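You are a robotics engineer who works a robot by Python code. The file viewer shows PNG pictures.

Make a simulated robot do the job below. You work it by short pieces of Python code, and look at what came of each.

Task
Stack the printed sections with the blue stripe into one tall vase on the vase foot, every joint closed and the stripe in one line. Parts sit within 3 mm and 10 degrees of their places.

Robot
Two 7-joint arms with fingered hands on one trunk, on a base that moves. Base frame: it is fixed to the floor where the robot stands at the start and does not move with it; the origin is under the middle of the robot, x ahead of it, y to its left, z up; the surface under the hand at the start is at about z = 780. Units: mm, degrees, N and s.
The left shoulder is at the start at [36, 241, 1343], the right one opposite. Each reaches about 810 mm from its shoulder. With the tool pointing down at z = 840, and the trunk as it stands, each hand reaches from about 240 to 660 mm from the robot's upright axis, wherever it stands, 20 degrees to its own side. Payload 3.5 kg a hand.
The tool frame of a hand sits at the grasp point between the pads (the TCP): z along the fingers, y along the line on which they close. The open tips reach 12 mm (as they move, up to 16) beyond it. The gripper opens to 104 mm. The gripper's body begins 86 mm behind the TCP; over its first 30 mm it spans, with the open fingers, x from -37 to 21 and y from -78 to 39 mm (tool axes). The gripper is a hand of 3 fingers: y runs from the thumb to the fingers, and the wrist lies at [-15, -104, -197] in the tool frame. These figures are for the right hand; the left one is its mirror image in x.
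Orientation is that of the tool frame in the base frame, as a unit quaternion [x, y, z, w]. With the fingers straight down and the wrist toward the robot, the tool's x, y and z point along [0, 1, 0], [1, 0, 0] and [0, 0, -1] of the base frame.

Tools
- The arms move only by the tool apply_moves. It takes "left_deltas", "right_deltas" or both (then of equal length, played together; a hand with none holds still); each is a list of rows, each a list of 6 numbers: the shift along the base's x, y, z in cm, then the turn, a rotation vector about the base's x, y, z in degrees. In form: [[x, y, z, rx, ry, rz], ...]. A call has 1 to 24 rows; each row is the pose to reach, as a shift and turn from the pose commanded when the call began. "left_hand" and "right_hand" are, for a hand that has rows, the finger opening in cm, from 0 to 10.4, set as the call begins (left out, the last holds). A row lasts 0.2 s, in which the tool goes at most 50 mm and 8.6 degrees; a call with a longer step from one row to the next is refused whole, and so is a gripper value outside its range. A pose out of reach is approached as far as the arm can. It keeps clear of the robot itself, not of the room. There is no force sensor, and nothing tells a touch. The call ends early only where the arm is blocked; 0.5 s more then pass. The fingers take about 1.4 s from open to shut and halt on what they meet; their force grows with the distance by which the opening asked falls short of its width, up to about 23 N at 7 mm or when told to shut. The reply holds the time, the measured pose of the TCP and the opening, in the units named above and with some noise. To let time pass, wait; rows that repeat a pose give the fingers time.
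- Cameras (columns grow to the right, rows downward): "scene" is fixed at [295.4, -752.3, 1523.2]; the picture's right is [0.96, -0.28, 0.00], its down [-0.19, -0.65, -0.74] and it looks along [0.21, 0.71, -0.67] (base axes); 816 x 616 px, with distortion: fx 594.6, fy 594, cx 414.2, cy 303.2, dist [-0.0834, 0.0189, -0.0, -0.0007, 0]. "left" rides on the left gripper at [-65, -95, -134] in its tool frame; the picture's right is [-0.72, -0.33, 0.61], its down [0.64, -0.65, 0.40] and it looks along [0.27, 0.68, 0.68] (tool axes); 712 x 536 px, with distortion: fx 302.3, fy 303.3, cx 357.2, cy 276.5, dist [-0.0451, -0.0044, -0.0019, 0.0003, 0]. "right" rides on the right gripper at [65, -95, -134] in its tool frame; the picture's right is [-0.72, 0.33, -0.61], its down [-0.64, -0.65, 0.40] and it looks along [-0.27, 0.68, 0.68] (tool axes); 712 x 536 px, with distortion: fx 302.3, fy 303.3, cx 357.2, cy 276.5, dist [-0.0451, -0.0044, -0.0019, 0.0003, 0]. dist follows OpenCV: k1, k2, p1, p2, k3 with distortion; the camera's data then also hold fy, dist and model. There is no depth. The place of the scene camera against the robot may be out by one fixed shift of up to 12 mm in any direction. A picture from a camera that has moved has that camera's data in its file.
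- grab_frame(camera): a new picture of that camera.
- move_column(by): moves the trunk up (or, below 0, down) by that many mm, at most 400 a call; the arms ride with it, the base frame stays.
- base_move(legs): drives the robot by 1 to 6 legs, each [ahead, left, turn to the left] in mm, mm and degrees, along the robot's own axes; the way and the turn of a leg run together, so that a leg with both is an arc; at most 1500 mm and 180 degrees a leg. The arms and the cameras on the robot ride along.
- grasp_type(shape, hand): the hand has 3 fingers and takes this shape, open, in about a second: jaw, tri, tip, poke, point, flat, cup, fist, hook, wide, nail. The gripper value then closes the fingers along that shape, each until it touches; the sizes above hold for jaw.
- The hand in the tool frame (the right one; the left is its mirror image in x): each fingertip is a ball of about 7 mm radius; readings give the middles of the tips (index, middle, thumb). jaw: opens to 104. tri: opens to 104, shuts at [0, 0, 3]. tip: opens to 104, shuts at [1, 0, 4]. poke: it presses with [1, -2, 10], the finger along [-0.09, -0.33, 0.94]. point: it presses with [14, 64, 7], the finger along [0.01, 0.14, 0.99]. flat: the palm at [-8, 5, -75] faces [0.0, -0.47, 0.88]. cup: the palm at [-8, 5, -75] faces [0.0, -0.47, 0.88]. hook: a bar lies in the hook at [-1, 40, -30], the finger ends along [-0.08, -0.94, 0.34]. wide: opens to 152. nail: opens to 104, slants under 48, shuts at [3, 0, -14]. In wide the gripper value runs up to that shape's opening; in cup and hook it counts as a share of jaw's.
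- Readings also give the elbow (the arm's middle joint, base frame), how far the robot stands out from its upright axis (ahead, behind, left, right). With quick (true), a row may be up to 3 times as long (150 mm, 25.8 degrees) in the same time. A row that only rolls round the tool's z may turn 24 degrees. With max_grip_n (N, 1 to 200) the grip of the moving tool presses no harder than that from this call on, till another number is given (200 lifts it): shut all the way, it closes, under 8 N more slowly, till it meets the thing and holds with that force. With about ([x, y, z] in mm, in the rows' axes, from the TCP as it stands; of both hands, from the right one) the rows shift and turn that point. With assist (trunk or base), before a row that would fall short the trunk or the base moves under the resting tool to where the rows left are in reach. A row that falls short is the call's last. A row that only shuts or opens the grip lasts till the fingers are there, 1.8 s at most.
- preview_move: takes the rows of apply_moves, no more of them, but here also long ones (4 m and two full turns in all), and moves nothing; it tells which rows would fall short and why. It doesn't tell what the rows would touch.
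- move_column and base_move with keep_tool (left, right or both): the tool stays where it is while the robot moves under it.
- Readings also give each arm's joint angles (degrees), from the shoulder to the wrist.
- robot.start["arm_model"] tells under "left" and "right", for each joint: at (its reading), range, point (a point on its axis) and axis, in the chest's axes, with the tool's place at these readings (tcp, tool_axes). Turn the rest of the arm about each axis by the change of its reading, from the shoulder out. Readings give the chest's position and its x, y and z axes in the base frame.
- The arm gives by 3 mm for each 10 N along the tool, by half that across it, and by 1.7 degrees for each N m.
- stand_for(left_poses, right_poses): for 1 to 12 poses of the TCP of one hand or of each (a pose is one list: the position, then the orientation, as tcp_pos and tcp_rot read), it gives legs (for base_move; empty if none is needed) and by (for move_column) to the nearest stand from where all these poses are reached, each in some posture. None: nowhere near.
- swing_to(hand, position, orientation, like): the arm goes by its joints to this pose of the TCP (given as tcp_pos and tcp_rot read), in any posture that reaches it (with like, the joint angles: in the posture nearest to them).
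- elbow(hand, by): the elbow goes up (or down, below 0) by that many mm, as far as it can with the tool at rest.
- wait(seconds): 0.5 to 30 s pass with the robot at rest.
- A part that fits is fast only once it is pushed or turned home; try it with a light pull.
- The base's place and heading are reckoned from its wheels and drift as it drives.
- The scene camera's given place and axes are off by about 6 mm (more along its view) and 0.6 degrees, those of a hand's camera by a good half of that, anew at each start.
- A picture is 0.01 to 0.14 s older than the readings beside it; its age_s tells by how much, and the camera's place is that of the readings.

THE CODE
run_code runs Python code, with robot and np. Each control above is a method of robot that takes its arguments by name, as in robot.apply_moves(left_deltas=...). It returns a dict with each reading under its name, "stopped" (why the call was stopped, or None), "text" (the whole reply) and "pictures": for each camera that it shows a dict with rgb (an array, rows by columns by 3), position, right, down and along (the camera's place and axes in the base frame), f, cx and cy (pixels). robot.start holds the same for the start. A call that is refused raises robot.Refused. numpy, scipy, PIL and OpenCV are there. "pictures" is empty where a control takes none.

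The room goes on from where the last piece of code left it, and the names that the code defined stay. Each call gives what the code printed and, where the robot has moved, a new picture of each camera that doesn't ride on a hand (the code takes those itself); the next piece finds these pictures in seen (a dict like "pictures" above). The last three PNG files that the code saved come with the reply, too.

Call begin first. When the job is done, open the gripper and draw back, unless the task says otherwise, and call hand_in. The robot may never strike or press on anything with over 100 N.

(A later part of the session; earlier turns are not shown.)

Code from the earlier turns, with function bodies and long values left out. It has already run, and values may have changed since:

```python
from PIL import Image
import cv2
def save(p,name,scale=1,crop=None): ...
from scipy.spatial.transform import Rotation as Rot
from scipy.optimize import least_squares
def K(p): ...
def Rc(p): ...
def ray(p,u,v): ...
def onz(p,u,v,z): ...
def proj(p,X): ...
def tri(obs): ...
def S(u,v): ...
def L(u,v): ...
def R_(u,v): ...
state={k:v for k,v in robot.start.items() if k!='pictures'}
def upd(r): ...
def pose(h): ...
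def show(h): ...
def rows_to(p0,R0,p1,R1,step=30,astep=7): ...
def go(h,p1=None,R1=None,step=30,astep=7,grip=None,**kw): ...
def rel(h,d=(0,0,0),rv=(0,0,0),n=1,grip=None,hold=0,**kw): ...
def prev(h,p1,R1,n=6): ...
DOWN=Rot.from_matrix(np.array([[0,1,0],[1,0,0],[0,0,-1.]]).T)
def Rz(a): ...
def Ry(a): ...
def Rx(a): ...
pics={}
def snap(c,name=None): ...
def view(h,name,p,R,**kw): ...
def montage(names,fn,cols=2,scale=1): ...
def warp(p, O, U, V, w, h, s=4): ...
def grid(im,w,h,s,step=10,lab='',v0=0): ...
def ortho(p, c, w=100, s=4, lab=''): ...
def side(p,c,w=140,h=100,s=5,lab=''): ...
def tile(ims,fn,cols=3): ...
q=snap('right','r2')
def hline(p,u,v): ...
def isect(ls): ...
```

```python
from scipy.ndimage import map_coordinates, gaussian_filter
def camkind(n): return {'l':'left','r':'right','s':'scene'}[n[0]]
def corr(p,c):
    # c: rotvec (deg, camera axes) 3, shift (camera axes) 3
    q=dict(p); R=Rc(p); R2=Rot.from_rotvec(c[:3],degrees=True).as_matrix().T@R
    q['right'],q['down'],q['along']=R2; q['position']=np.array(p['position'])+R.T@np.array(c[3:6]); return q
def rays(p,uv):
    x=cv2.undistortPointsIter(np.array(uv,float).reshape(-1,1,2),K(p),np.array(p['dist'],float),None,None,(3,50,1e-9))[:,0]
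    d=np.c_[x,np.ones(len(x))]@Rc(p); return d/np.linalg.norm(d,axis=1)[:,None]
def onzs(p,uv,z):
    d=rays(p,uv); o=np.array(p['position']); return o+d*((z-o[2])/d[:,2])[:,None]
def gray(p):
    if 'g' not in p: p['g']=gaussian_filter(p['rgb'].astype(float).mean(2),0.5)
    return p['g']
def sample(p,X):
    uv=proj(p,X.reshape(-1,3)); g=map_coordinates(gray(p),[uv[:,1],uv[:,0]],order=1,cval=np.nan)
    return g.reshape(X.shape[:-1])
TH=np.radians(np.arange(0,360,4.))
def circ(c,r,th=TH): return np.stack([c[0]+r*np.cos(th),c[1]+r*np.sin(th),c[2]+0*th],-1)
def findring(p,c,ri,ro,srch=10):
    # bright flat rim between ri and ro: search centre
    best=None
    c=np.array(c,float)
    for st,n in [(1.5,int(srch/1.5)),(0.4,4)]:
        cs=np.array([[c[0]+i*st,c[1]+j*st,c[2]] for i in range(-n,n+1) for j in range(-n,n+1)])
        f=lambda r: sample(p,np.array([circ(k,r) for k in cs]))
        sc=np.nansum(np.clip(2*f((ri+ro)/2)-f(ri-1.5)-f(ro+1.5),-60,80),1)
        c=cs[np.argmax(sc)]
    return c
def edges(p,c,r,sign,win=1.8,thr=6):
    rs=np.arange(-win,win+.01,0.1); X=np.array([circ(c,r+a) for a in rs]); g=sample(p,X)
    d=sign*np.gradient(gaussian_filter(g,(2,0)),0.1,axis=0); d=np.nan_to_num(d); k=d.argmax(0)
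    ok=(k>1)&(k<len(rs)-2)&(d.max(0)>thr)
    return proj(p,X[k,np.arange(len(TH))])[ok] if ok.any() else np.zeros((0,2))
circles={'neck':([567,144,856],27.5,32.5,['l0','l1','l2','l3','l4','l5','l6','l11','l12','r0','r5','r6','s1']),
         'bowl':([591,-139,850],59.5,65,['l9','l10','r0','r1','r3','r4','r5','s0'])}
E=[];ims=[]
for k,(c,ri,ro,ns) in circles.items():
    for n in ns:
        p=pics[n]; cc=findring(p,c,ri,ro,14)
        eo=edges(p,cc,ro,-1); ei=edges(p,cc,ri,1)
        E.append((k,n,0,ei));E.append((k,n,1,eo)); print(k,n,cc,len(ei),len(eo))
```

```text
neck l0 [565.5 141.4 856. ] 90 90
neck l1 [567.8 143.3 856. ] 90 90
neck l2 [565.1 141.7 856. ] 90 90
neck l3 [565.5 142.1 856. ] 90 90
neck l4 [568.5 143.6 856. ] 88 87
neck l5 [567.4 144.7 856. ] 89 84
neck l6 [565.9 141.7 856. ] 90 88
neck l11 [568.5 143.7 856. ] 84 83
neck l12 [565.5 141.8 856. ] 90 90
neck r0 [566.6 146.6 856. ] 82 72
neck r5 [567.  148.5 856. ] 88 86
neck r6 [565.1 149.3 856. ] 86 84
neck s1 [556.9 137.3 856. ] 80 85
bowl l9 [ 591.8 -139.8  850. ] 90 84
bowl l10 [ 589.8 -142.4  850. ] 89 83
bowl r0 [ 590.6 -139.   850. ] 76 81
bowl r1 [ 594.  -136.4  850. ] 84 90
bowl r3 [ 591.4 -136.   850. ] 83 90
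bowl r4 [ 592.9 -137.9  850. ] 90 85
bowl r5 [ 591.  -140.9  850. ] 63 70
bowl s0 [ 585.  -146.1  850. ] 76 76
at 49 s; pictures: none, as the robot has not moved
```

```python
sift=cv2.SIFT_create(contrastThreshold=0.015)
names=[n for n in pics if n!='s1']
def handmask(n):
    m=np.full(pics[n]['rgb'].shape[:2],255,np.uint8)
    if n[0]=='s':
        cv2.fillPoly(m,[np.array([[0,0],[530,0],[530,220],[420,200],[320,350],[440,470],[540,616],[0,616]])],0); return m
    poly=np.array([[0,240],[250,185],[370,250],[345,305],[450,440],[420,480],[210,380],[110,470],[90,536],[0,536]])
    if n[0]=='r': poly[:,0]=714-poly[:,0]
    cv2.fillPoly(m,[poly],0); return m
F={}
for n in names:
    kp,de=sift.detectAndCompute(cv2.cvtColor(pics[n]['rgb'],cv2.COLOR_RGB2GRAY),handmask(n))
    de=np.sqrt(de/de.sum(1,keepdims=True)); F[n]=(np.array([k.pt for k in kp])-0.25,de.astype('f4'))
bf=cv2.BFMatcher(); M=[]
def epi(pa,ua,pb,ub):
    da=rays(pa,ua);db=rays(pb,ub);t=np.array(pb['position'])-pa['position']
    nn=np.cross(da,db); s=np.linalg.norm(nn,axis=1); 
    ta=np.einsum('ij,ij->i',np.cross(t,db),nn)/s**2; tb=np.einsum('ij,ij->i',np.cross(t,da),nn)/s**2
    dist=nn@t/s
    return dist/np.sqrt((ta/pa['f'])**2+(tb/pb['f'])**2), np.array(pa['position'])+da*ta[:,None],ta,tb
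parts0=np.array([[505,302],[680,315],[693,141],[565,143],[590,-138],[606,-373]])
for i,a in enumerate(names):
    for b in names[i+1:]:
        ms=[m for m,m2 in bf.knnMatch(F[a][1],F[b][1],k=2) if m.distance<0.72*m2.distance]
        if not ms: continue
        ua=F[a][0][[m.queryIdx for m in ms]];ub=F[b][0][[m.trainIdx for m in ms]]
        e,X,ta,tb=epi(pics[a],ua,pics[b],ub)
        ok=(abs(e)<7)&(ta>80)&(tb>80)&(X[:,2]>760)&(X[:,2]<1400)&(X[:,0]<1100)
        ok&=~((np.linalg.norm(X[:,None,:2]-parts0,axis=2).min(1)<70)&(X[:,2]>790))
        if ok.sum()>=3: M.append((a,b,ua[ok],ub[ok]))
print(len(M),sum(len(m[2]) for m in M))
def unpack(x):
    return {'left':x[0:6],'right':x[6:12],'scene':x[12:18]},{'neck':x[18:23],'bowl':x[23:28]}
def resid(x,parts=False):
    cal,cs=unpack(x); P={n:corr(pics[n],cal[camkind(n)]) for n in pics}
    r1=[epi(P[a],ua,P[b],ub)[0] for a,b,ua,ub in M]
    r2=[]
    for k,n,io,uv in E:
        c=cs[k]; X=onzs(P[n],uv,c[2]); dist=np.linalg.norm(c[:3]-P[n]['position'])
        r2.append((np.linalg.norm(X[:,:2]-c[:2],axis=1)-c[3+io])*P[n]['f']/dist*0.8)
    if parts: return r1,r2
    pri=np.r_[x[0:3]/0.4,x[3:6]/3,x[6:9]/0.4,x[9:12]/3,x[12:15]/0.6,x[15:18]/10]
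    return np.r_[np.concatenate(r1),np.concatenate(r2),pri]
x0=np.r_[np.zeros(18),567,144,856,27.5,32.5,591,-139,850,59.5,65]
sol=least_squares(resid,x0,loss='cauchy',f_scale=0.6,max_nfev=40)
CAL,cs=unpack(sol.x); print(CAL,cs)
for x in (x0,sol.x):
    r1,r2=resid(x,True); print(np.median(abs(np.concatenate(r1))),np.median(abs(np.concatenate(r2))))
for k,(c,ri,ro,ns) in circles.items():
    for n in ns: print(k,n,findring(corr(pics[n],CAL[camkind(n)]),cs[k][:3],cs[k][3],cs[k][4],5)-cs[k][:3])
```

```text
109 2658
{'left': array([ 0.2 , -0.02,  0.35,  2.31,  3.34,  5.52]), 'right': array([ 0.29, -0.12, -0.01, -2.55,  4.89,  5.33]), 'scene': array([ 0.01,  0.32,  0.5 , -1.44, -3.69,  8.96])} {'neck': array([565.28, 145.39, 852.06,  27.45,  32.1 ]), 'bowl': array([ 590.75, -138.66,  845.85,   58.3 ,   63.45])}
0.6623078194831981 1.0017473442064566
0.4082587807721163 0.29506527242746294
neck l0 [-0.4 -0.8  0. ]
neck l1 [0.8 1.2 0. ]
neck l2 [-0.7 -0.3  0. ]
neck l3 [ 0.7 -1.2  0. ]
neck l4 [1.2 0.3 0. ]
neck l5 [0.8 0.7 0. ]
neck l6 [ 0.8 -0.4  0. ]
neck l11 [1.1 1.2 0. ]
neck l12 [-0.8 -0.8  0. ]
neck r0 [-0.1 -0.8  0. ]
neck r5 [ 1.1 -0.4  0. ]
neck r6 [-1.2  0.8  0. ]
neck s1 [0.  0.4 0. ]
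bowl l9 [0. 3. 0.]
bowl l10 [0.4 0.8 0. ]
bowl r0 [1.5 1.2 0. ]
bowl r1 [2.3 1.6 0. ]
bowl r3 [-0.4 -1.2  0. ]
bowl r4 [1.5 0.4 0. ]
bowl r5 [ 0.4 -2.6  0. ]
bowl s0 [0.4 0.  0. ]
at 49 s; pictures: none, as the robot has not moved
```

```python
for n,p in pics.items():
    if 'tcp' in p:
        t,R=p['tcp']; Rt=R.as_matrix()
        Mct=Rc(p)@Rt
        if n in('l2','r2'): ref=Mct
        print(n,Rt.T@(p['position']-t),Rot.from_matrix(ref.T@Mct).as_rotvec(degrees=True) if True else '',p['age_s'])
def drawtips(h,p,fn=None,s=6):
    t,R=p['tcp']; im=cv2.resize(p['rgb'],None,fx=s,fy=s,interpolation=cv2.INTER_CUBIC)
    for q,col in((p,(255,0,0)),(corr(p,CAL[h]),(0,255,0))):
        for f in p['tips']:
            X=t+R.apply(f); d=X-q['position']; d/=np.linalg.norm(d); a=np.cross(d,[0,0,1.]);a/=np.linalg.norm(a);b=np.cross(d,a)
            uv=proj(q,X+7*(np.cos(TH)[:,None]*a+np.sin(TH)[:,None]*b))
            cv2.polylines(im,[((uv+.5)*s).astype(np.int32)],True,col,1)
    return im
p=snap('left');p['tcp']=pose('left');p['tips']=state['left_fingertips']
q=snap('right');q['tcp']=pose('right');q['tips']=state['right_fingertips']
a=drawtips('left',p);b=drawtips('right',q)
tile([a[230*6:310*6,280*6:380*6],a[400*6:480*6,370*6:470*6],b[230*6:310*6,334*6:434*6],b[400*6:480*6,244*6:344*6]],'a.png',2)
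```

```text
r2 [  65.01  -95.41 -136.03] [0. 0. 0.] 0.049
l2 [ -64.3  -97.4 -134.7] [0. 0. 0.] 0.023
l3 [ -63.99  -94.85 -134.3 ] [-0.22  0.01 -0.13] 0.03
l4 [ -64.45  -93.88 -135.02] [-0.01  0.05 -0.14] 0.024
l5 [ -64.82  -95.26 -133.3 ] [-0.09 -0.07 -0.1 ] 0.032
l6 [ -65.85  -98.44 -134.41] [-0.05 -0.02  0.14] 0.04
l7 [ -65.42  -95.12 -134.4 ] [ 0.13 -0.07 -0.09] 0.048
l8 [ -64.8   -92.65 -133.87] [-0.18 -0.18  0.12] 0.041
l9 [ -63.6   -94.52 -133.37] [-0.09 -0.08 -0.11] 0.035
l10 [ -65.87  -94.64 -133.38] [-0.1  -0.1  -0.04] 0.043
l11 [ -65.3   -96.22 -134.16] [ 0.   -0.02  0.03] 0.022
l12 [ -64.32  -95.71 -135.69] [-0.27  0.09  0.1 ] 0.029
r3 [  65.09  -94.35 -134.41] [-0.04 77.82 41.3 ] 0.024
r4 [  65.63  -94.92 -136.68] [-0.09 77.8  41.29] 0.024
r5 [  63.44  -95.41 -135.71] [-0.1  77.79 41.25] 0.021
r6 [  64.96  -95.69 -135.28] [-0.12 77.76 41.32] 0.029
r7 [  65.41  -95.78 -135.11] [-0.11 77.66 41.27] 0.024
at 49 s; pictures: a.png
```

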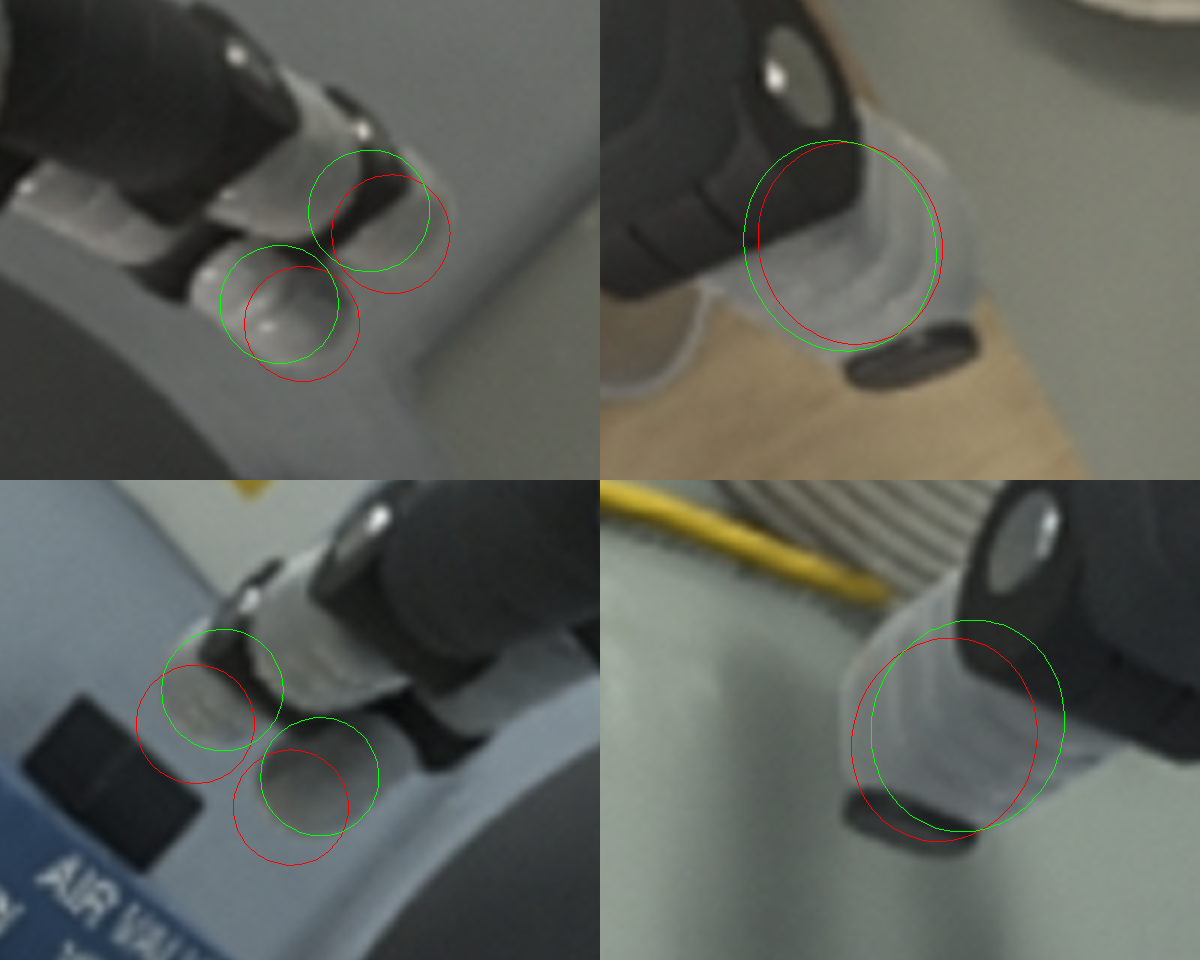

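```python
import time
vn=[n for n in pics if n[0]!='s']
def nrm(p,uv):
    x=cv2.undistortPointsIter(np.array(uv,float).reshape(-1,1,2),K(p),np.array(p['dist'],float),None,None,(3,50,1e-9))[:,0]
    d=np.c_[x,np.ones(len(x))]; return d/np.linalg.norm(d,axis=1)[:,None]
alln=list(pics); idx={n:i for i,n in enumerate(alln)}
R0s=np.array([Rc(pics[n]) for n in alln]); O0s=np.array([pics[n]['position'] for n in alln]); fs=np.array([pics[n]['f'] for n in alln])
kind=np.array(['lrs'.index(n[0]) for n in alln]); vi=np.array([idx[n] for n in vn])
ia=np.concatenate([[idx[a]]*len(ua) for a,b,ua,ub in M]); ib=np.concatenate([[idx[b]]*len(ua) for a,b,ua,ub in M])
na=np.vstack([nrm(pics[a],ua) for a,b,ua,ub in M]); nb=np.vstack([nrm(pics[b],ub) for a,b,ua,ub in M])
ie=np.concatenate([[idx[n]]*len(uv) for k,n,io,uv in E]); ne=np.vstack([nrm(pics[n],uv) for k,n,io,uv in E])
ek=np.concatenate([[k=='bowl']*len(uv) for k,n,io,uv in E]).astype(int); eio=np.concatenate([[io]*len(uv) for k,n,io,uv in E])
def res2(x,parts=False):
    c=x[:18].reshape(3,6)[kind].copy(); nu=x[28:].reshape(-1,6); c[vi]+=nu
    Rs=np.transpose(Rot.from_rotvec(c[:,:3],degrees=True).as_matrix(),(0,2,1))@R0s
    Os=O0s+np.einsum('nij,ni->nj',R0s,c[:,3:])
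    da=np.einsum('nij,ni->nj',Rs[ia],na);db=np.einsum('nij,ni->nj',Rs[ib],nb);t=Os[ib]-Os[ia]
    nn=np.cross(da,db); s=np.linalg.norm(nn,axis=1)
    ta=(np.cross(t,db)*nn).sum(1)/s**2; tb=(np.cross(t,da)*nn).sum(1)/s**2
    r1=(nn*t).sum(1)/s/np.sqrt((ta/fs[ia])**2+(tb/fs[ib])**2)
    cc=x[18:28].reshape(2,5)[ek]; d=np.einsum('nij,ni->nj',Rs[ie],ne); tt=(cc[:,2]-Os[ie,2])/d[:,2]; X=Os[ie]+d*tt[:,None]
    r2=(np.linalg.norm(X[:,:2]-cc[:,:2],axis=1)-cc[np.arange(len(cc)),3+eio])*fs[ie]/tt*0.8
    if parts: return r1,r2
    r=np.r_[r1,r2]/0.5; r=np.sign(r)*np.sqrt(np.log1p(r*r))*0.6
    return np.r_[r,x[0:3]/0.25,x[3:6]/2,x[6:9]/0.25,x[9:12]/2,x[12:15]/0.5,x[15:18]/8,(nu/np.array([.1,.1,.1,1,1,1])).ravel()]
t0=time.time()
x0=np.r_[np.zeros(18),567,144,856,27.5,32.5,591,-139,850,59.5,65,np.zeros(6*len(vn))]
sol=least_squares(res2,x0,max_nfev=40,x_scale='jac')
CAL,cs=unpack(sol.x); print(CAL,cs,time.time()-t0)
r1,r2=res2(sol.x,True); print(np.median(abs(r1)),np.median(abs(r2)))
cov=np.linalg.inv(sol.jac.T@sol.jac); print(np.sqrt(np.diag(cov))[:28])
NU=dict(zip(vn,sol.x[28:].reshape(-1,6)))
for n in vn: print(n,NU[n])
```

```text
{'left': array([ 0.02, -0.05,  0.24,  0.2 ,  0.59,  2.46]), 'right': array([ 0.06, -0.07, -0.09,  0.44,  1.91,  2.32]), 'scene': array([ 0.11,  0.28,  0.49, -0.42, -4.59,  6.11])} {'neck': array([565.33, 144.86, 856.49,  27.42,  32.06]), 'bowl': array([ 590.95, -139.05,  849.59,   58.43,   63.58])} 8.46098804473877
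0.160681643753035 0.12535725541677595
[0.08 0.08 0.07 0.74 0.69 0.69 0.07 0.07 0.07 0.75 0.67 0.75 0.1  0.1  0.1  1.72 2.07 2.   0.53 0.56 0.88 0.06 0.07 0.53 0.56 0.87 0.12 0.13]
l0 [-0.01  0.01  0.03 -0.31 -0.15 -0.03]
r0 [-0.01 -0.04  0.01 -0.62 -0.19  0.73]
r1 [-0.05 -0.01 -0.06  0.1   1.25 -0.68]
r2 [ 0.03  0.05 -0.04  0.48 -0.05 -0.05]
l1 [-0.03  0.02 -0.03  0.75  0.03 -0.1 ]
l2 [-0.02 -0.03  0.04 -0.5  -0.8   0.77]
l3 [ 0.03 -0.02 -0.04  0.38  0.31 -0.04]
l4 [-0.01  0.04  0.    0.27  0.13 -0.47]
l5 [-0.03 -0.01  0.02 -0.17  0.65 -0.29]
l6 [ 0.01 -0.03 -0.02 -0.19 -1.14  2.12]
l7 [ 0.01  0.    0.   -0.05  0.04 -0.05]
l8 [ 0.    0.04  0.1   0.29  0.08 -0.16]
l9 [-0.    0.01 -0.05  0.65 -0.86 -0.48]
l10 [ 0.   -0.03 -0.01 -0.56  0.9  -0.27]
l11 [-0.02  0.01  0.03 -0.19  0.83 -0.43]
l12 [ 0.06 -0.02 -0.03 -0.31  0.11  0.04]
r3 [ 0.01 -0.04  0.01  0.09  0.4  -0.6 ]
r4 [ 0.01  0.04  0.01 -0.29  0.05  0.07]
r5 [ 0.01 -0.05 -0.01 -0.91 -0.5   0.34]
r6 [ 0.02  0.02  0.01  0.53 -0.12  0.68]
r7 [-0.    0.02  0.04  0.73 -0.36  0.08]
at 49 s; pictures: none, as the robot has not moved
```

```python
raw=dict(pics)
for n in alln: 
    pics[n]=corr(raw[n],CAL[camkind(n)]+NU.get(n,0))
def snap(c,name=None):
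    p=corr(robot.grab_frame(camera=c)['pictures'][c],CAL[c])
    if c!='scene': p['tcp']=pose(c)
    if name: pics[name]=p
    return p
tile([ortho(pics[n],[509,303,841],130,3.5,n) for n in ['l1','l2','l11','l12','r5','s1']]+[ortho(pics[n],[608,-373,841],130,3.5,n) for n in ['r2','r3','s0']],'a.png')
tile([side(pics['l7'],[509,303,820]),side(pics['r7'],[608,-373,820]),side(pics['l7'],[682,315,820]),side(pics['l8'],[591,-139,820]),side(pics['l7'],[565.3,144.9,820]),side(pics['r7'],[591,-139,820])],'b.png',2)
tile([ortho(pics[n],[682,315,843],70,6,n) for n in ['l1','l2','l4','l5','r6','s1']],'c.png')
```

```text
at 49 s; pictures: a.png, b.png, c.png
```

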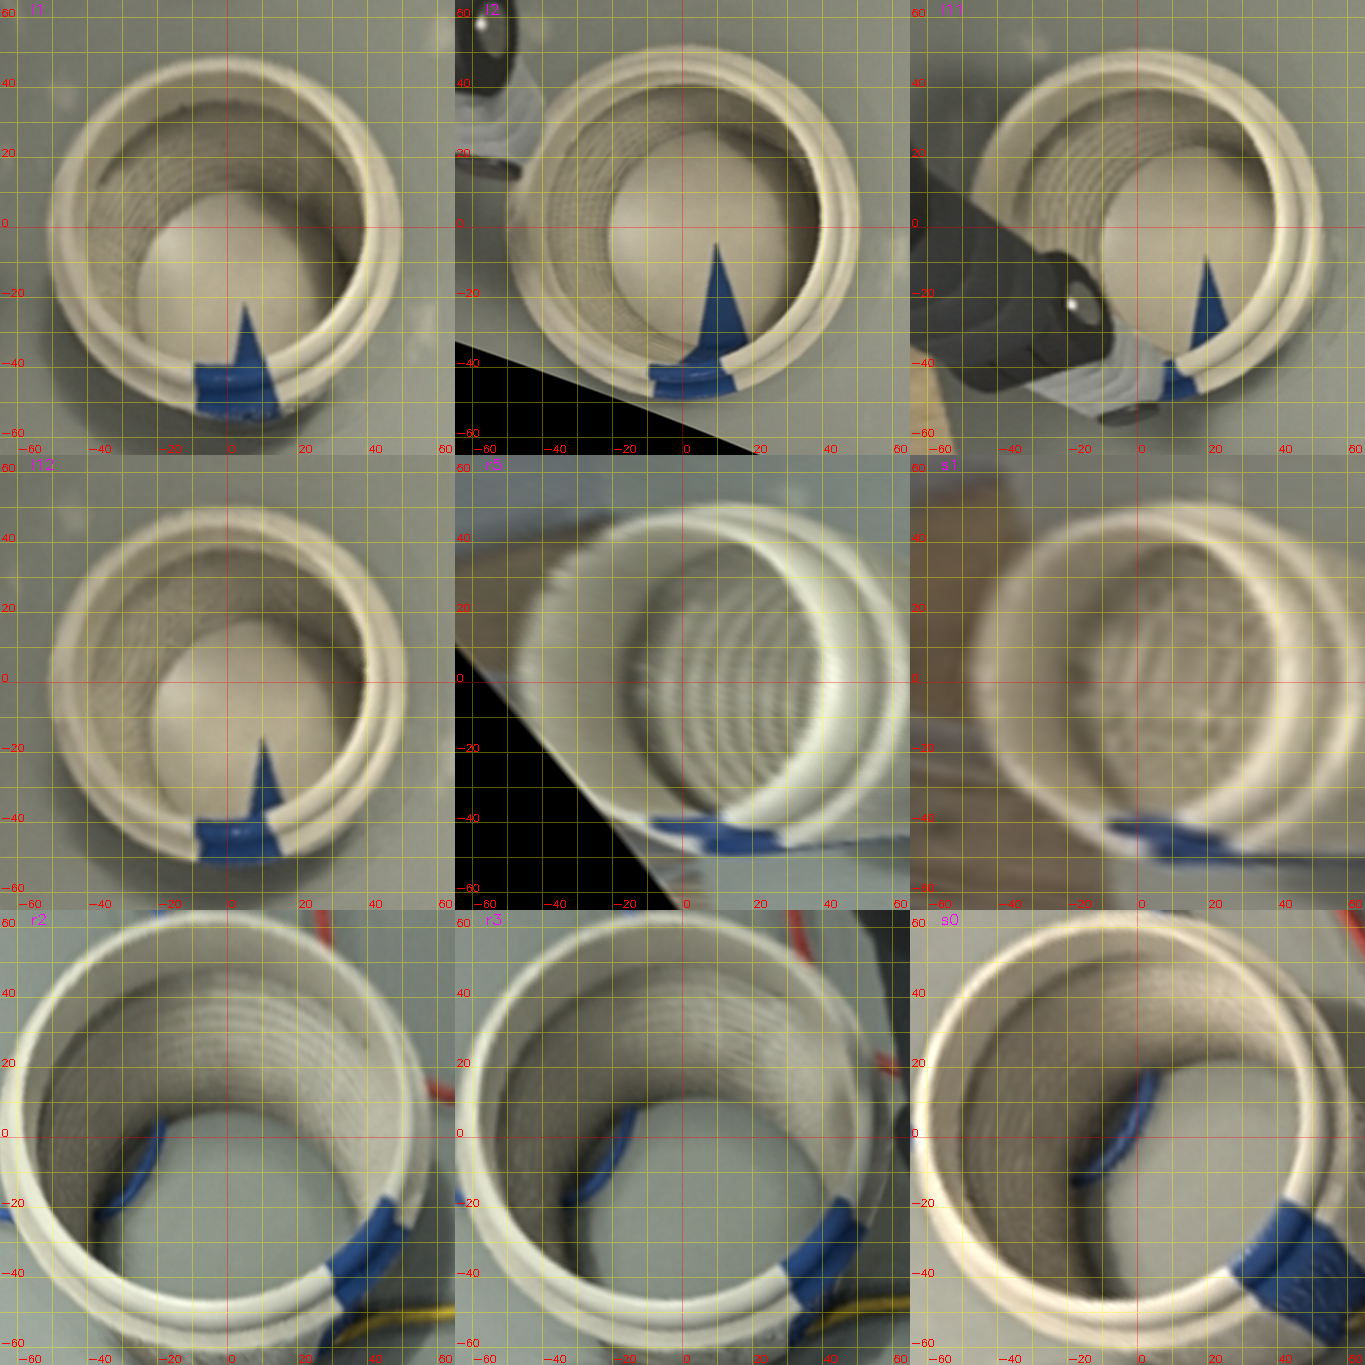

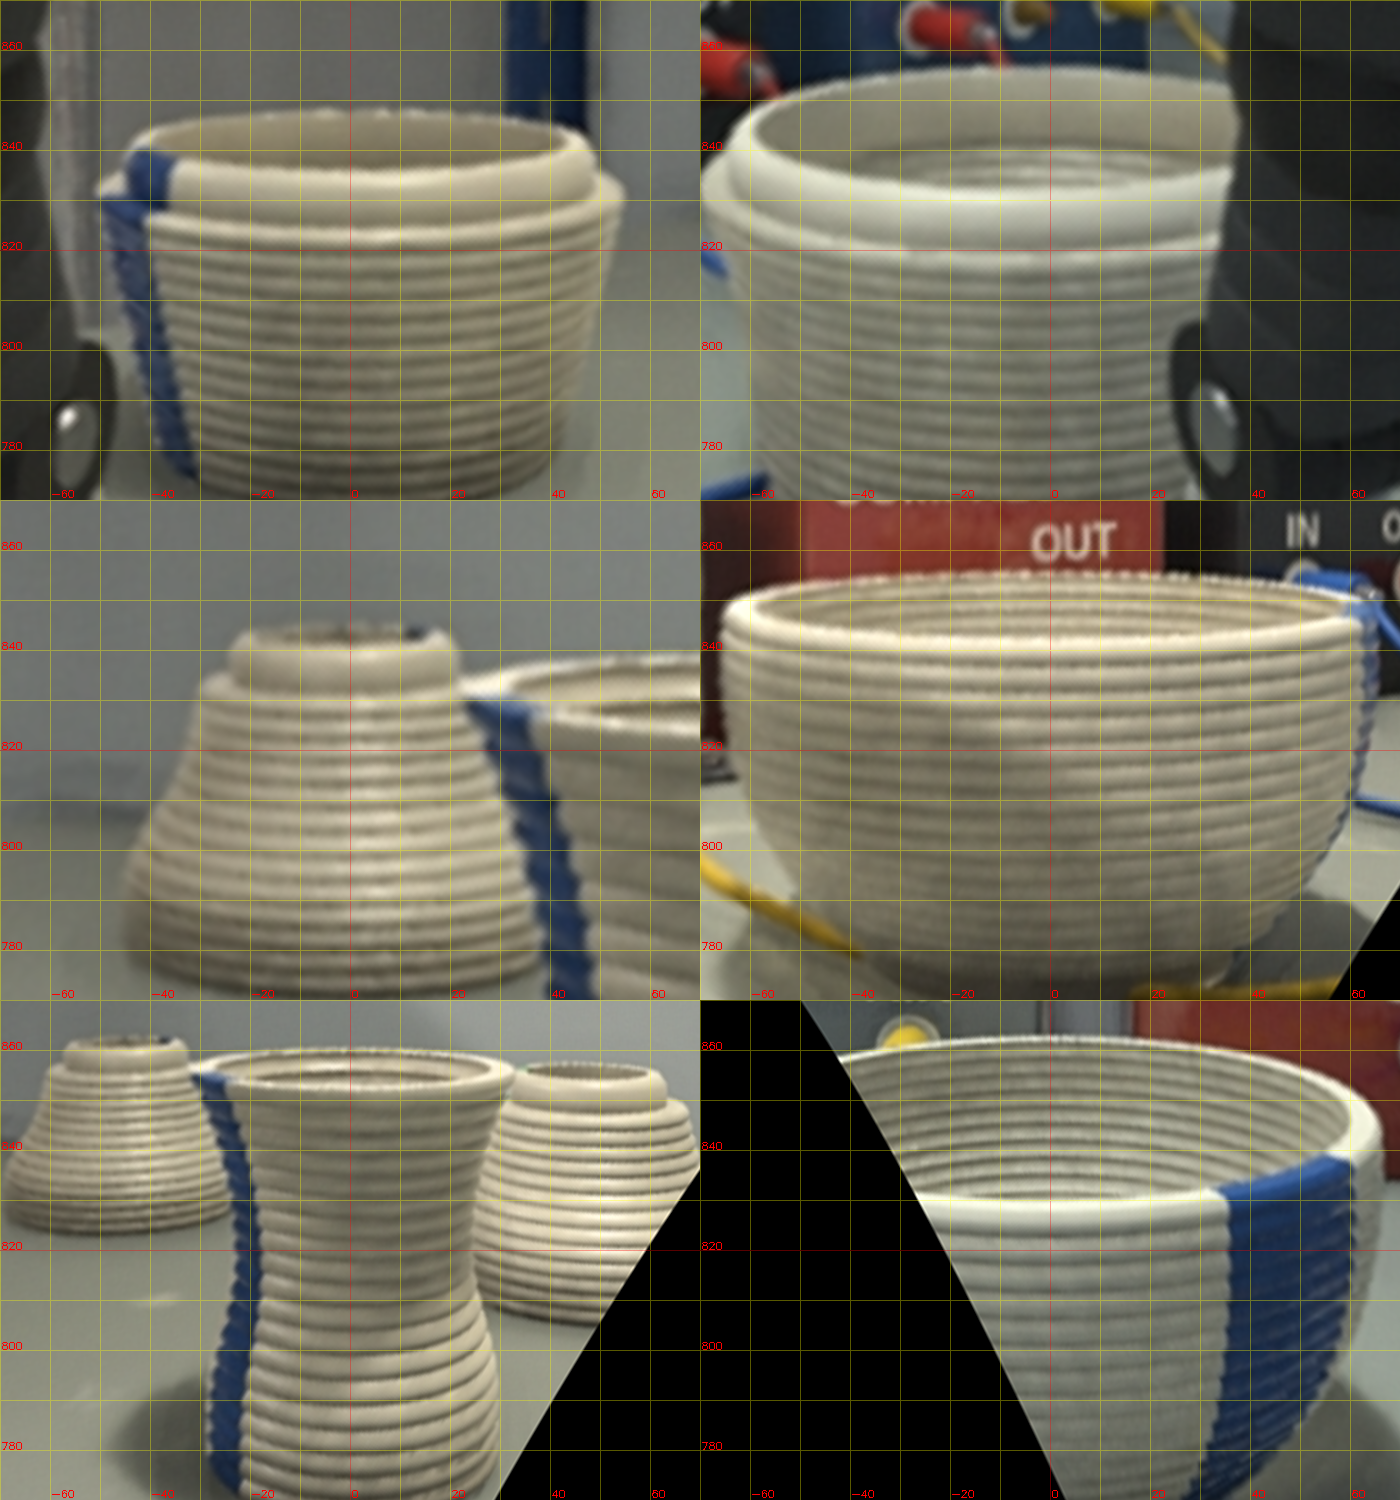

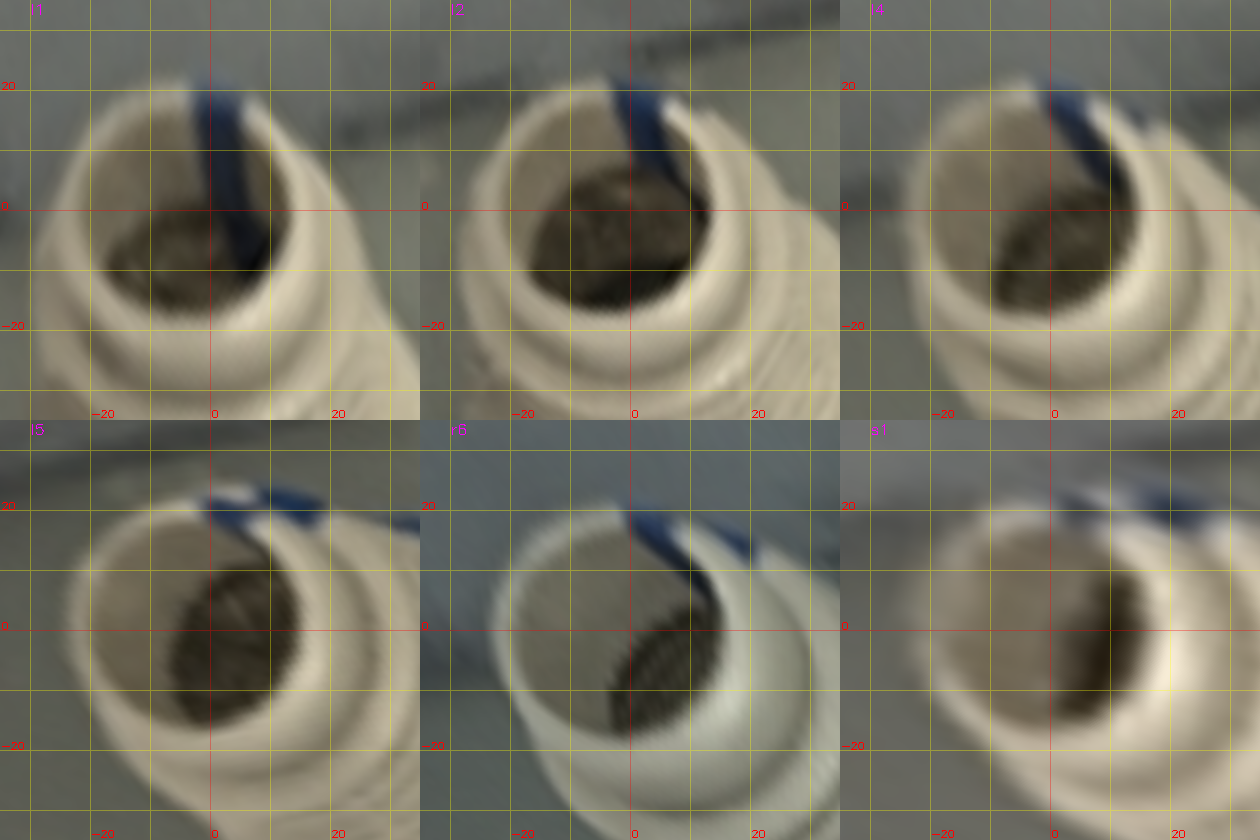

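```python
def fitrim(ps_,c,r,sign=1,fixz=False,fixr=False,wins=(3.5,2,1.5),thr=4,verbose=True):
    x=np.r_[c,r].astype(float)
    for win in wins:
        es=[edges(p,x[:3],x[3],sign,win,thr) for p in ps_]
        def f(y):
            out=[]
            for p,uv in zip(ps_,es):
                if len(uv): out.append(np.linalg.norm(onzs(p,uv,y[2])[:,:2]-y[:2],axis=1)-y[3])
            out.append([(y[2]-c[2])*(100 if fixz else 0.05),(y[3]-r)*(100 if fixr else 0.05)])
            return np.concatenate(out)
        s=least_squares(f,x,loss='cauchy',f_scale=0.3); x=s.x
    if verbose: print('rim',x,'n',[len(e) for e in es],'med',np.median(abs(f(x))).round(2))
    return x
def blueness(p):
    if 'b' not in p:
        a=p['rgb'].astype(float); p['b']=(a[...,2]-a[...,0])/(a.sum(2)+30)*3
    return p['b']
def stripe(p,c,r,R=None):
    th=np.radians(np.arange(0,360,0.25)); X=circ([0,0,0],r,th)
    if R is not None: X=R.apply(X)
    uv=proj(p,X+np.array(c[:3])); b=map_coordinates(blueness(p),[uv[:,1],uv[:,0]],order=1)
    b=gaussian_filter(b,3,mode='wrap'); k=gaussian_filter(b,30,mode='wrap').argmax(); b=np.roll(b,720-k)
    lev=(np.median(b[690:750])+np.median(np.r_[b[600:650],b[790:840]]))/2-0.05
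    i=j=720
    while i>0 and b[i]>lev: i-=1
    while j<1439 and b[j]>lev: j+=1
    return round((((i+j)/2-720+k)*0.25+180)%360-180,1),(j-i)*0.25
G=lambda *ns:[pics[n] for n in ns]
foot=fitrim(G('l0','l1','l2','l11','l12','r5','s1'),[511.5,305,842],41.5); print([stripe(p,foot,foot[3]+1.5) for p in G('l0','l1','l2','l12')])
ring=fitrim(G('r2','r3','s0','l10'),[613,-367,844],53); print([stripe(p,ring,ring[3]+1.5) for p in G('r2','r3','s0')])
cone=fitrim(G('l1','l2','l4','l5','l11','r6','r5'),[682,318.5,843.5],18); print([stripe(p,cone,cone[3]+1.2) for p in G('l1','l2','l4','l5','r6')])
bowl=cs['bowl']; print([stripe(p,bowl,61) for p in G('r1','r3','r4','l9')])
neck=cs['neck']; print([stripe(p,neck,30) for p in G('l1','l2','l3','l4')])
print(fitrim(G('r1','r4','l9','r0'),[591,-139,780],31,sign=-1))
print('wall',[onz(pics['l5'],u,v,780) for u,v in [(385,188),(550,168),(700,152)]])
```

```text
rim [511.64 305.37 841.24  41.87] n [85, 85, 82, 60, 83, 57, 56] med 0.2
[(np.float64(-175.5), 26.0), (np.float64(-175.6), 26.75), (np.float64(-175.6), 27.25), (np.float64(-175.2), 27.0)]
rim [ 612.08 -369.04  845.67   52.76] n [85, 77, 83, 69] med 0.21
[(np.float64(-130.1), 27.25), (np.float64(-129.6), 26.75), (np.float64(-129.5), 27.5)]
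rim [684.11 319.63 840.73  17.55] n [90, 88, 88, 86, 89, 88, 78] med 0.31
[(np.float64(-16.9), 25.75), (np.float64(-16.6), 23.75), (np.float64(-17.2), 24.5), (np.float64(-16.4), 22.75), (np.float64(-16.8), 24.5)]
[(np.float64(-125.6), 27.25), (np.float64(-125.8), 27.0), (np.float64(-125.6), 27.75), (np.float64(-125.9), 27.25)]
[(np.float64(153.0), 26.5), (np.float64(153.0), 27.5), (np.float64(153.1), 26.25), (np.float64(153.4), 26.25)]
rim [ 591.98 -139.37  781.06   32.79] n [58, 88, 75, 43] med 0.42
[ 591.98 -139.37  781.06   32.79]
wall [array([733.82, 455.85, 780.  ]), array([790.45, 219.53, 780.  ]), array([820.89,  98.38, 780.  ])]
at 49 s; pictures: none, as the robot has not moved
```

```python
go('right',[520,-330,960],Rz(0)*DOWN)
go('right',[612,-369,930],Rz(20)*DOWN); show('right')
r=upd(robot.grasp_type(shape='wide',hand='right')); print(r['text'])
for w in (125,146):
    rel('right',grip=w,hold=3); print(state['right_gripper_width'],state['right_fingertips'])
p=snap('right','r8'); save(p,'a.png',1.5)
tile([ortho(pics['r2'],[680,-369,820],320,2.5),ortho(pics['s0'],[680,-369,820],320,2.5)],'b.png',2)
```

```text
right t 52.5 pos [ 614.1 -368.3  931.9] y [0.941, 0.339, 0.002] z [0.001, 0.002, -1.0] w 103.5 q [53.5, 34.9, -46.6, 44.0, 72.5, -45.3, -27.9] elb [251.2, -395.0, 1195.3]
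t: 53.4
left_tcp_pos: [470.4, 300.2, 1038.6]
left_tcp_rot: [0.643, 0.766, 0.002, -0.002]
left_gripper_width: 103.9
left_shape: jaw
left_fingertips: [[-6.2, 57.8, 2.5], [10.4, 58.8, 4.4], [0.3, -59.3, 2.9]]
left_joint angles: [18.7, 25.5, -6.8, 117.7, 15.1, -94.3, 24.6]
left_elbow: [142.7, 365.0, 1086.8]
right_tcp_pos: [614.4, -368.3, 931.7]
right_tcp_rot: [0.575, 0.818, 0.0, 0.0]
right_gripper_width: 150.0
right_shape: wide
right_fingertips: [[5.4, 81.5, -13.1], [-10.3, 80.7, -10.2], [1.0, -83.4, -14.0]]
right_joint angles: [53.4, 35.0, -46.7, 44.2, 72.3, -45.2, -27.7]
right_elbow: [246.5, -395.3, 1193.0]
trunk travel left (down, up): [-438.0, 316.0]
robot x, y, heading: [-2.1, 2.3, -0.1]
stands out: [709.0, 240.0, 435.0, 481.0]
chest position: [16.1, -0.8, 1343.2]
chest axes: [[0.999, 0.0, -0.0439], [0.0, 1.0, 0.0], [0.0439, 0.0, 0.999]]
124.7 [[5.8, 69.0, -2.6], [-11.4, 69.9, -1.9], [0.4, -69.3, -4.3]]
146.1 [[6.2, 79.3, -12.0], [-11.0, 80.7, -9.8], [0.1, -81.5, -13.1]]
at 57 s; pictures: scene, a.png, b.png
```

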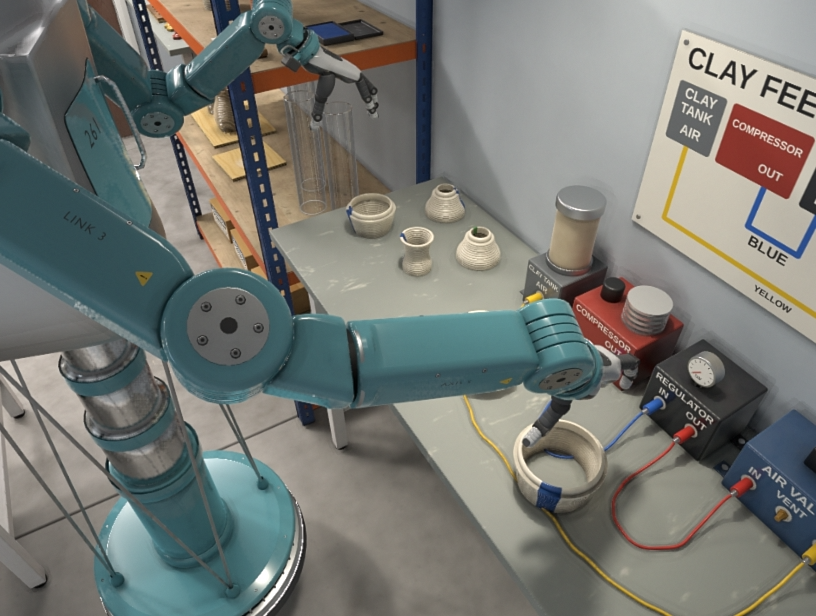

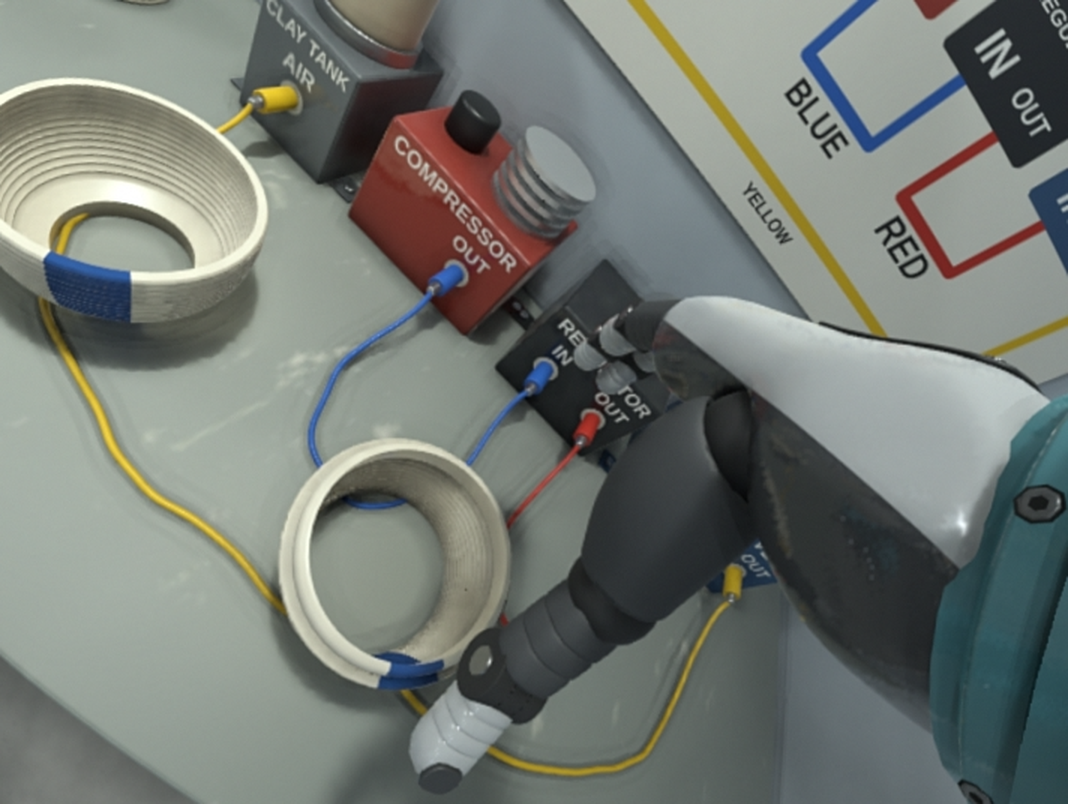

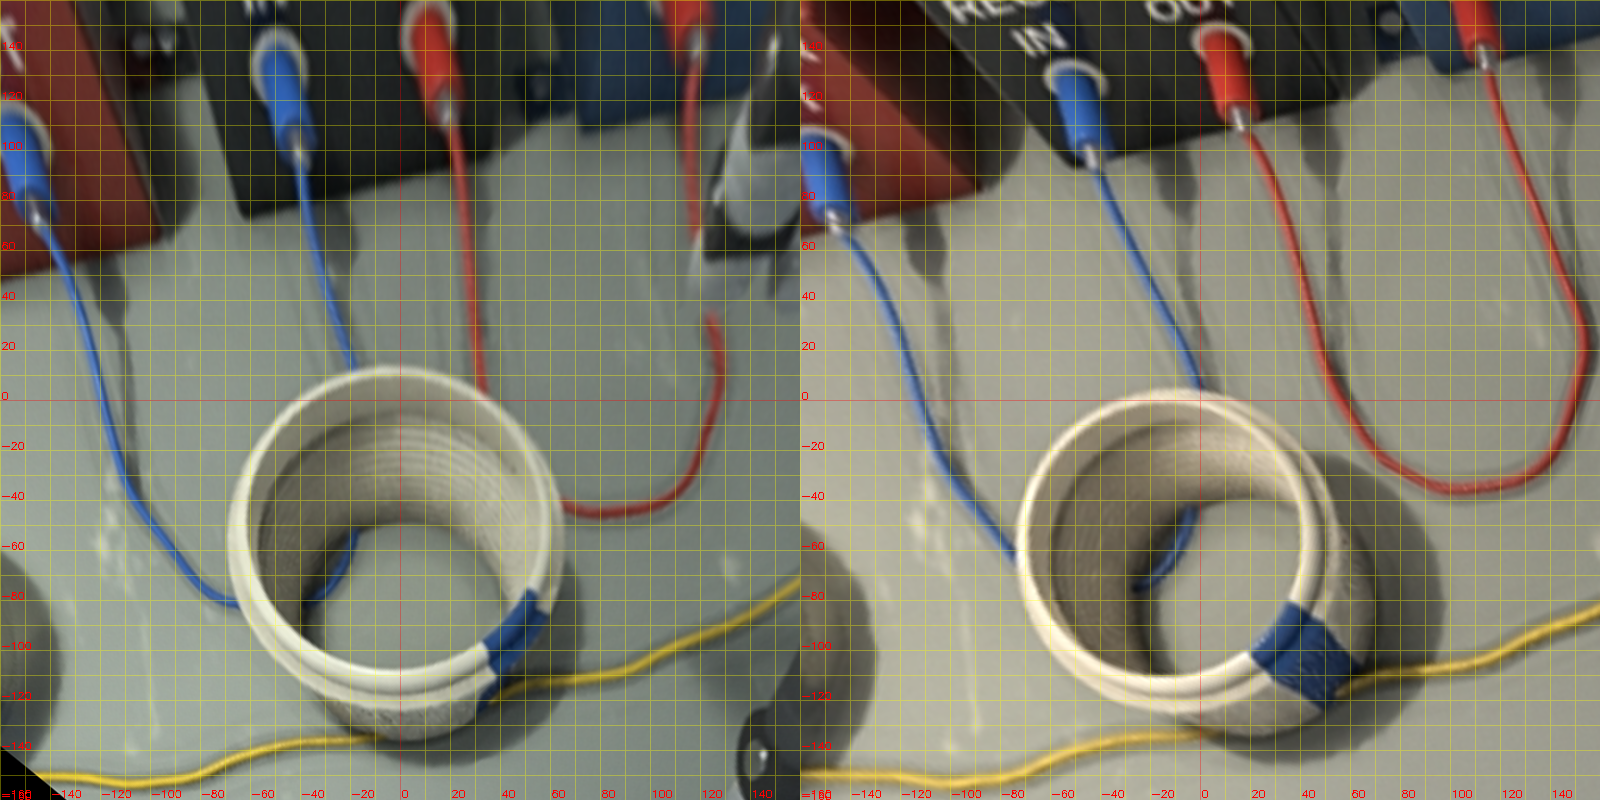

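```python
r=upd(robot.move_column(by=-100,keep_tool='both')); show('left'); show('right'); print(state['chest position'],state['chest axes'],state['stands out'])
prev('right',[612,-369,817],Rz(20)*DOWN)
p=snap('right','r9'); print(fitrim([p],ring[:3],ring[3],fixz=True))
```

```text
left t 58.8 pos [ 470.3  299.2 1040.4] y [0.985, 0.173, 0.002] z [0.001, 0.004, -1.0] w 103.9 q [33.9, 25.8, -3.7, 126.3, 20.7, -114.8, 24.5] elb [209.8, 370.7, 1018.2]
right t 58.8 pos [ 614.3 -368.5  932.4] y [0.941, 0.339, 0.0] z [0.0, 0.0, -1.0] w 146.2 q [58.7, 47.6, -47.6, 68.7, 69.0, -56.2, -10.2] elb [240.3, -449.7, 1126.7]
[34.7, 0.4, 1245.4] [[0.9952, 0.0, -0.0975], [0.0, 1.0, 0.0], [0.0975, 0.0, 0.9952]] [709.0, 240.0, 438.0, 523.0]
every row is in reach
right fingertips at the last pose, as now bent (base frame): [[683.0, -337.0, 827.0], [690.0, -353.0, 825.0], [535.0, -398.0, 829.0]]
rim [ 610.73 -367.96  845.67   52.89] n [63] med 0.09
[ 610.73 -367.96  845.67   52.89]
at 59 s; pictures: scene
```

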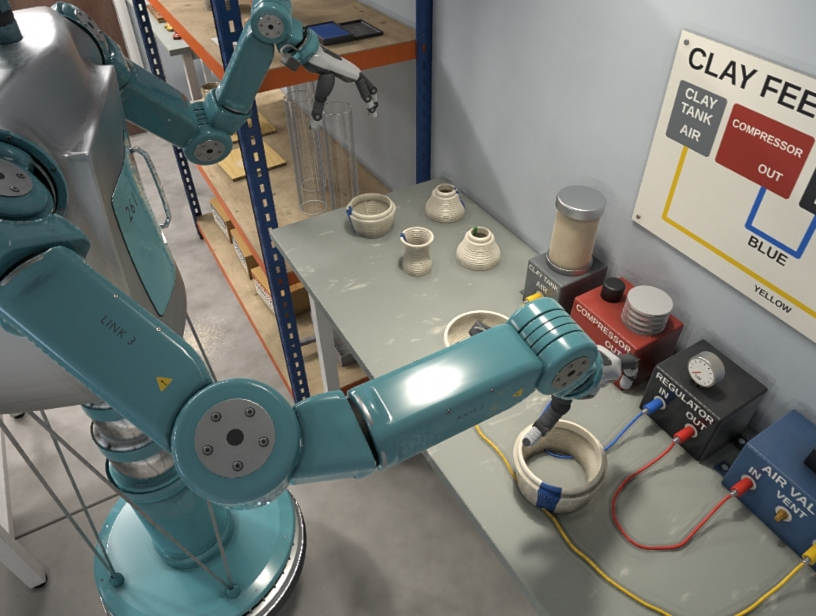

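```python
def settle(h,p,R,n=2,tol=1.2):
    go(h,p,R)
Rg=Rz(20)*DOWN
ringc=np.array([611.6,-368.7,0])
pg=ringc+Rg.apply([1.2,0,0]); 
go('right',pg+[0,0,860],Rg,step=20,grip=152); show('right')
go('right',pg+[0,0,824],Rg,step=12); show('right')
p=snap('right','r10'); save(p,'a.png',2)
print(fitrim([p],ring[:3],ring[3],fixz=True))
```

```text
right t 60.1 pos [ 611.4 -369.   857.8] y [0.941, 0.339, 0.0] z [0.0, 0.0, -1.0] w 152.0 q [53.3, 42.7, -47.6, 59.7, 69.4, -47.7, -16.9] elb [242.0, -430.5, 1096.6]
right t 61.0 pos [ 610.3 -366.7  824.4] y [0.938, 0.346, 0.002] z [0.001, 0.002, -1.0] w 152.0 q [51.7, 39.4, -47.2, 53.7, 70.8, -44.1, -22.3] elb [243.8, -415.9, 1086.1]
rim [ 612.4  -370.17  845.67   53.87] n [55] med 0.19
[ 612.4  -370.17  845.67   53.87]
at 61 s; pictures: scene, a.png
```

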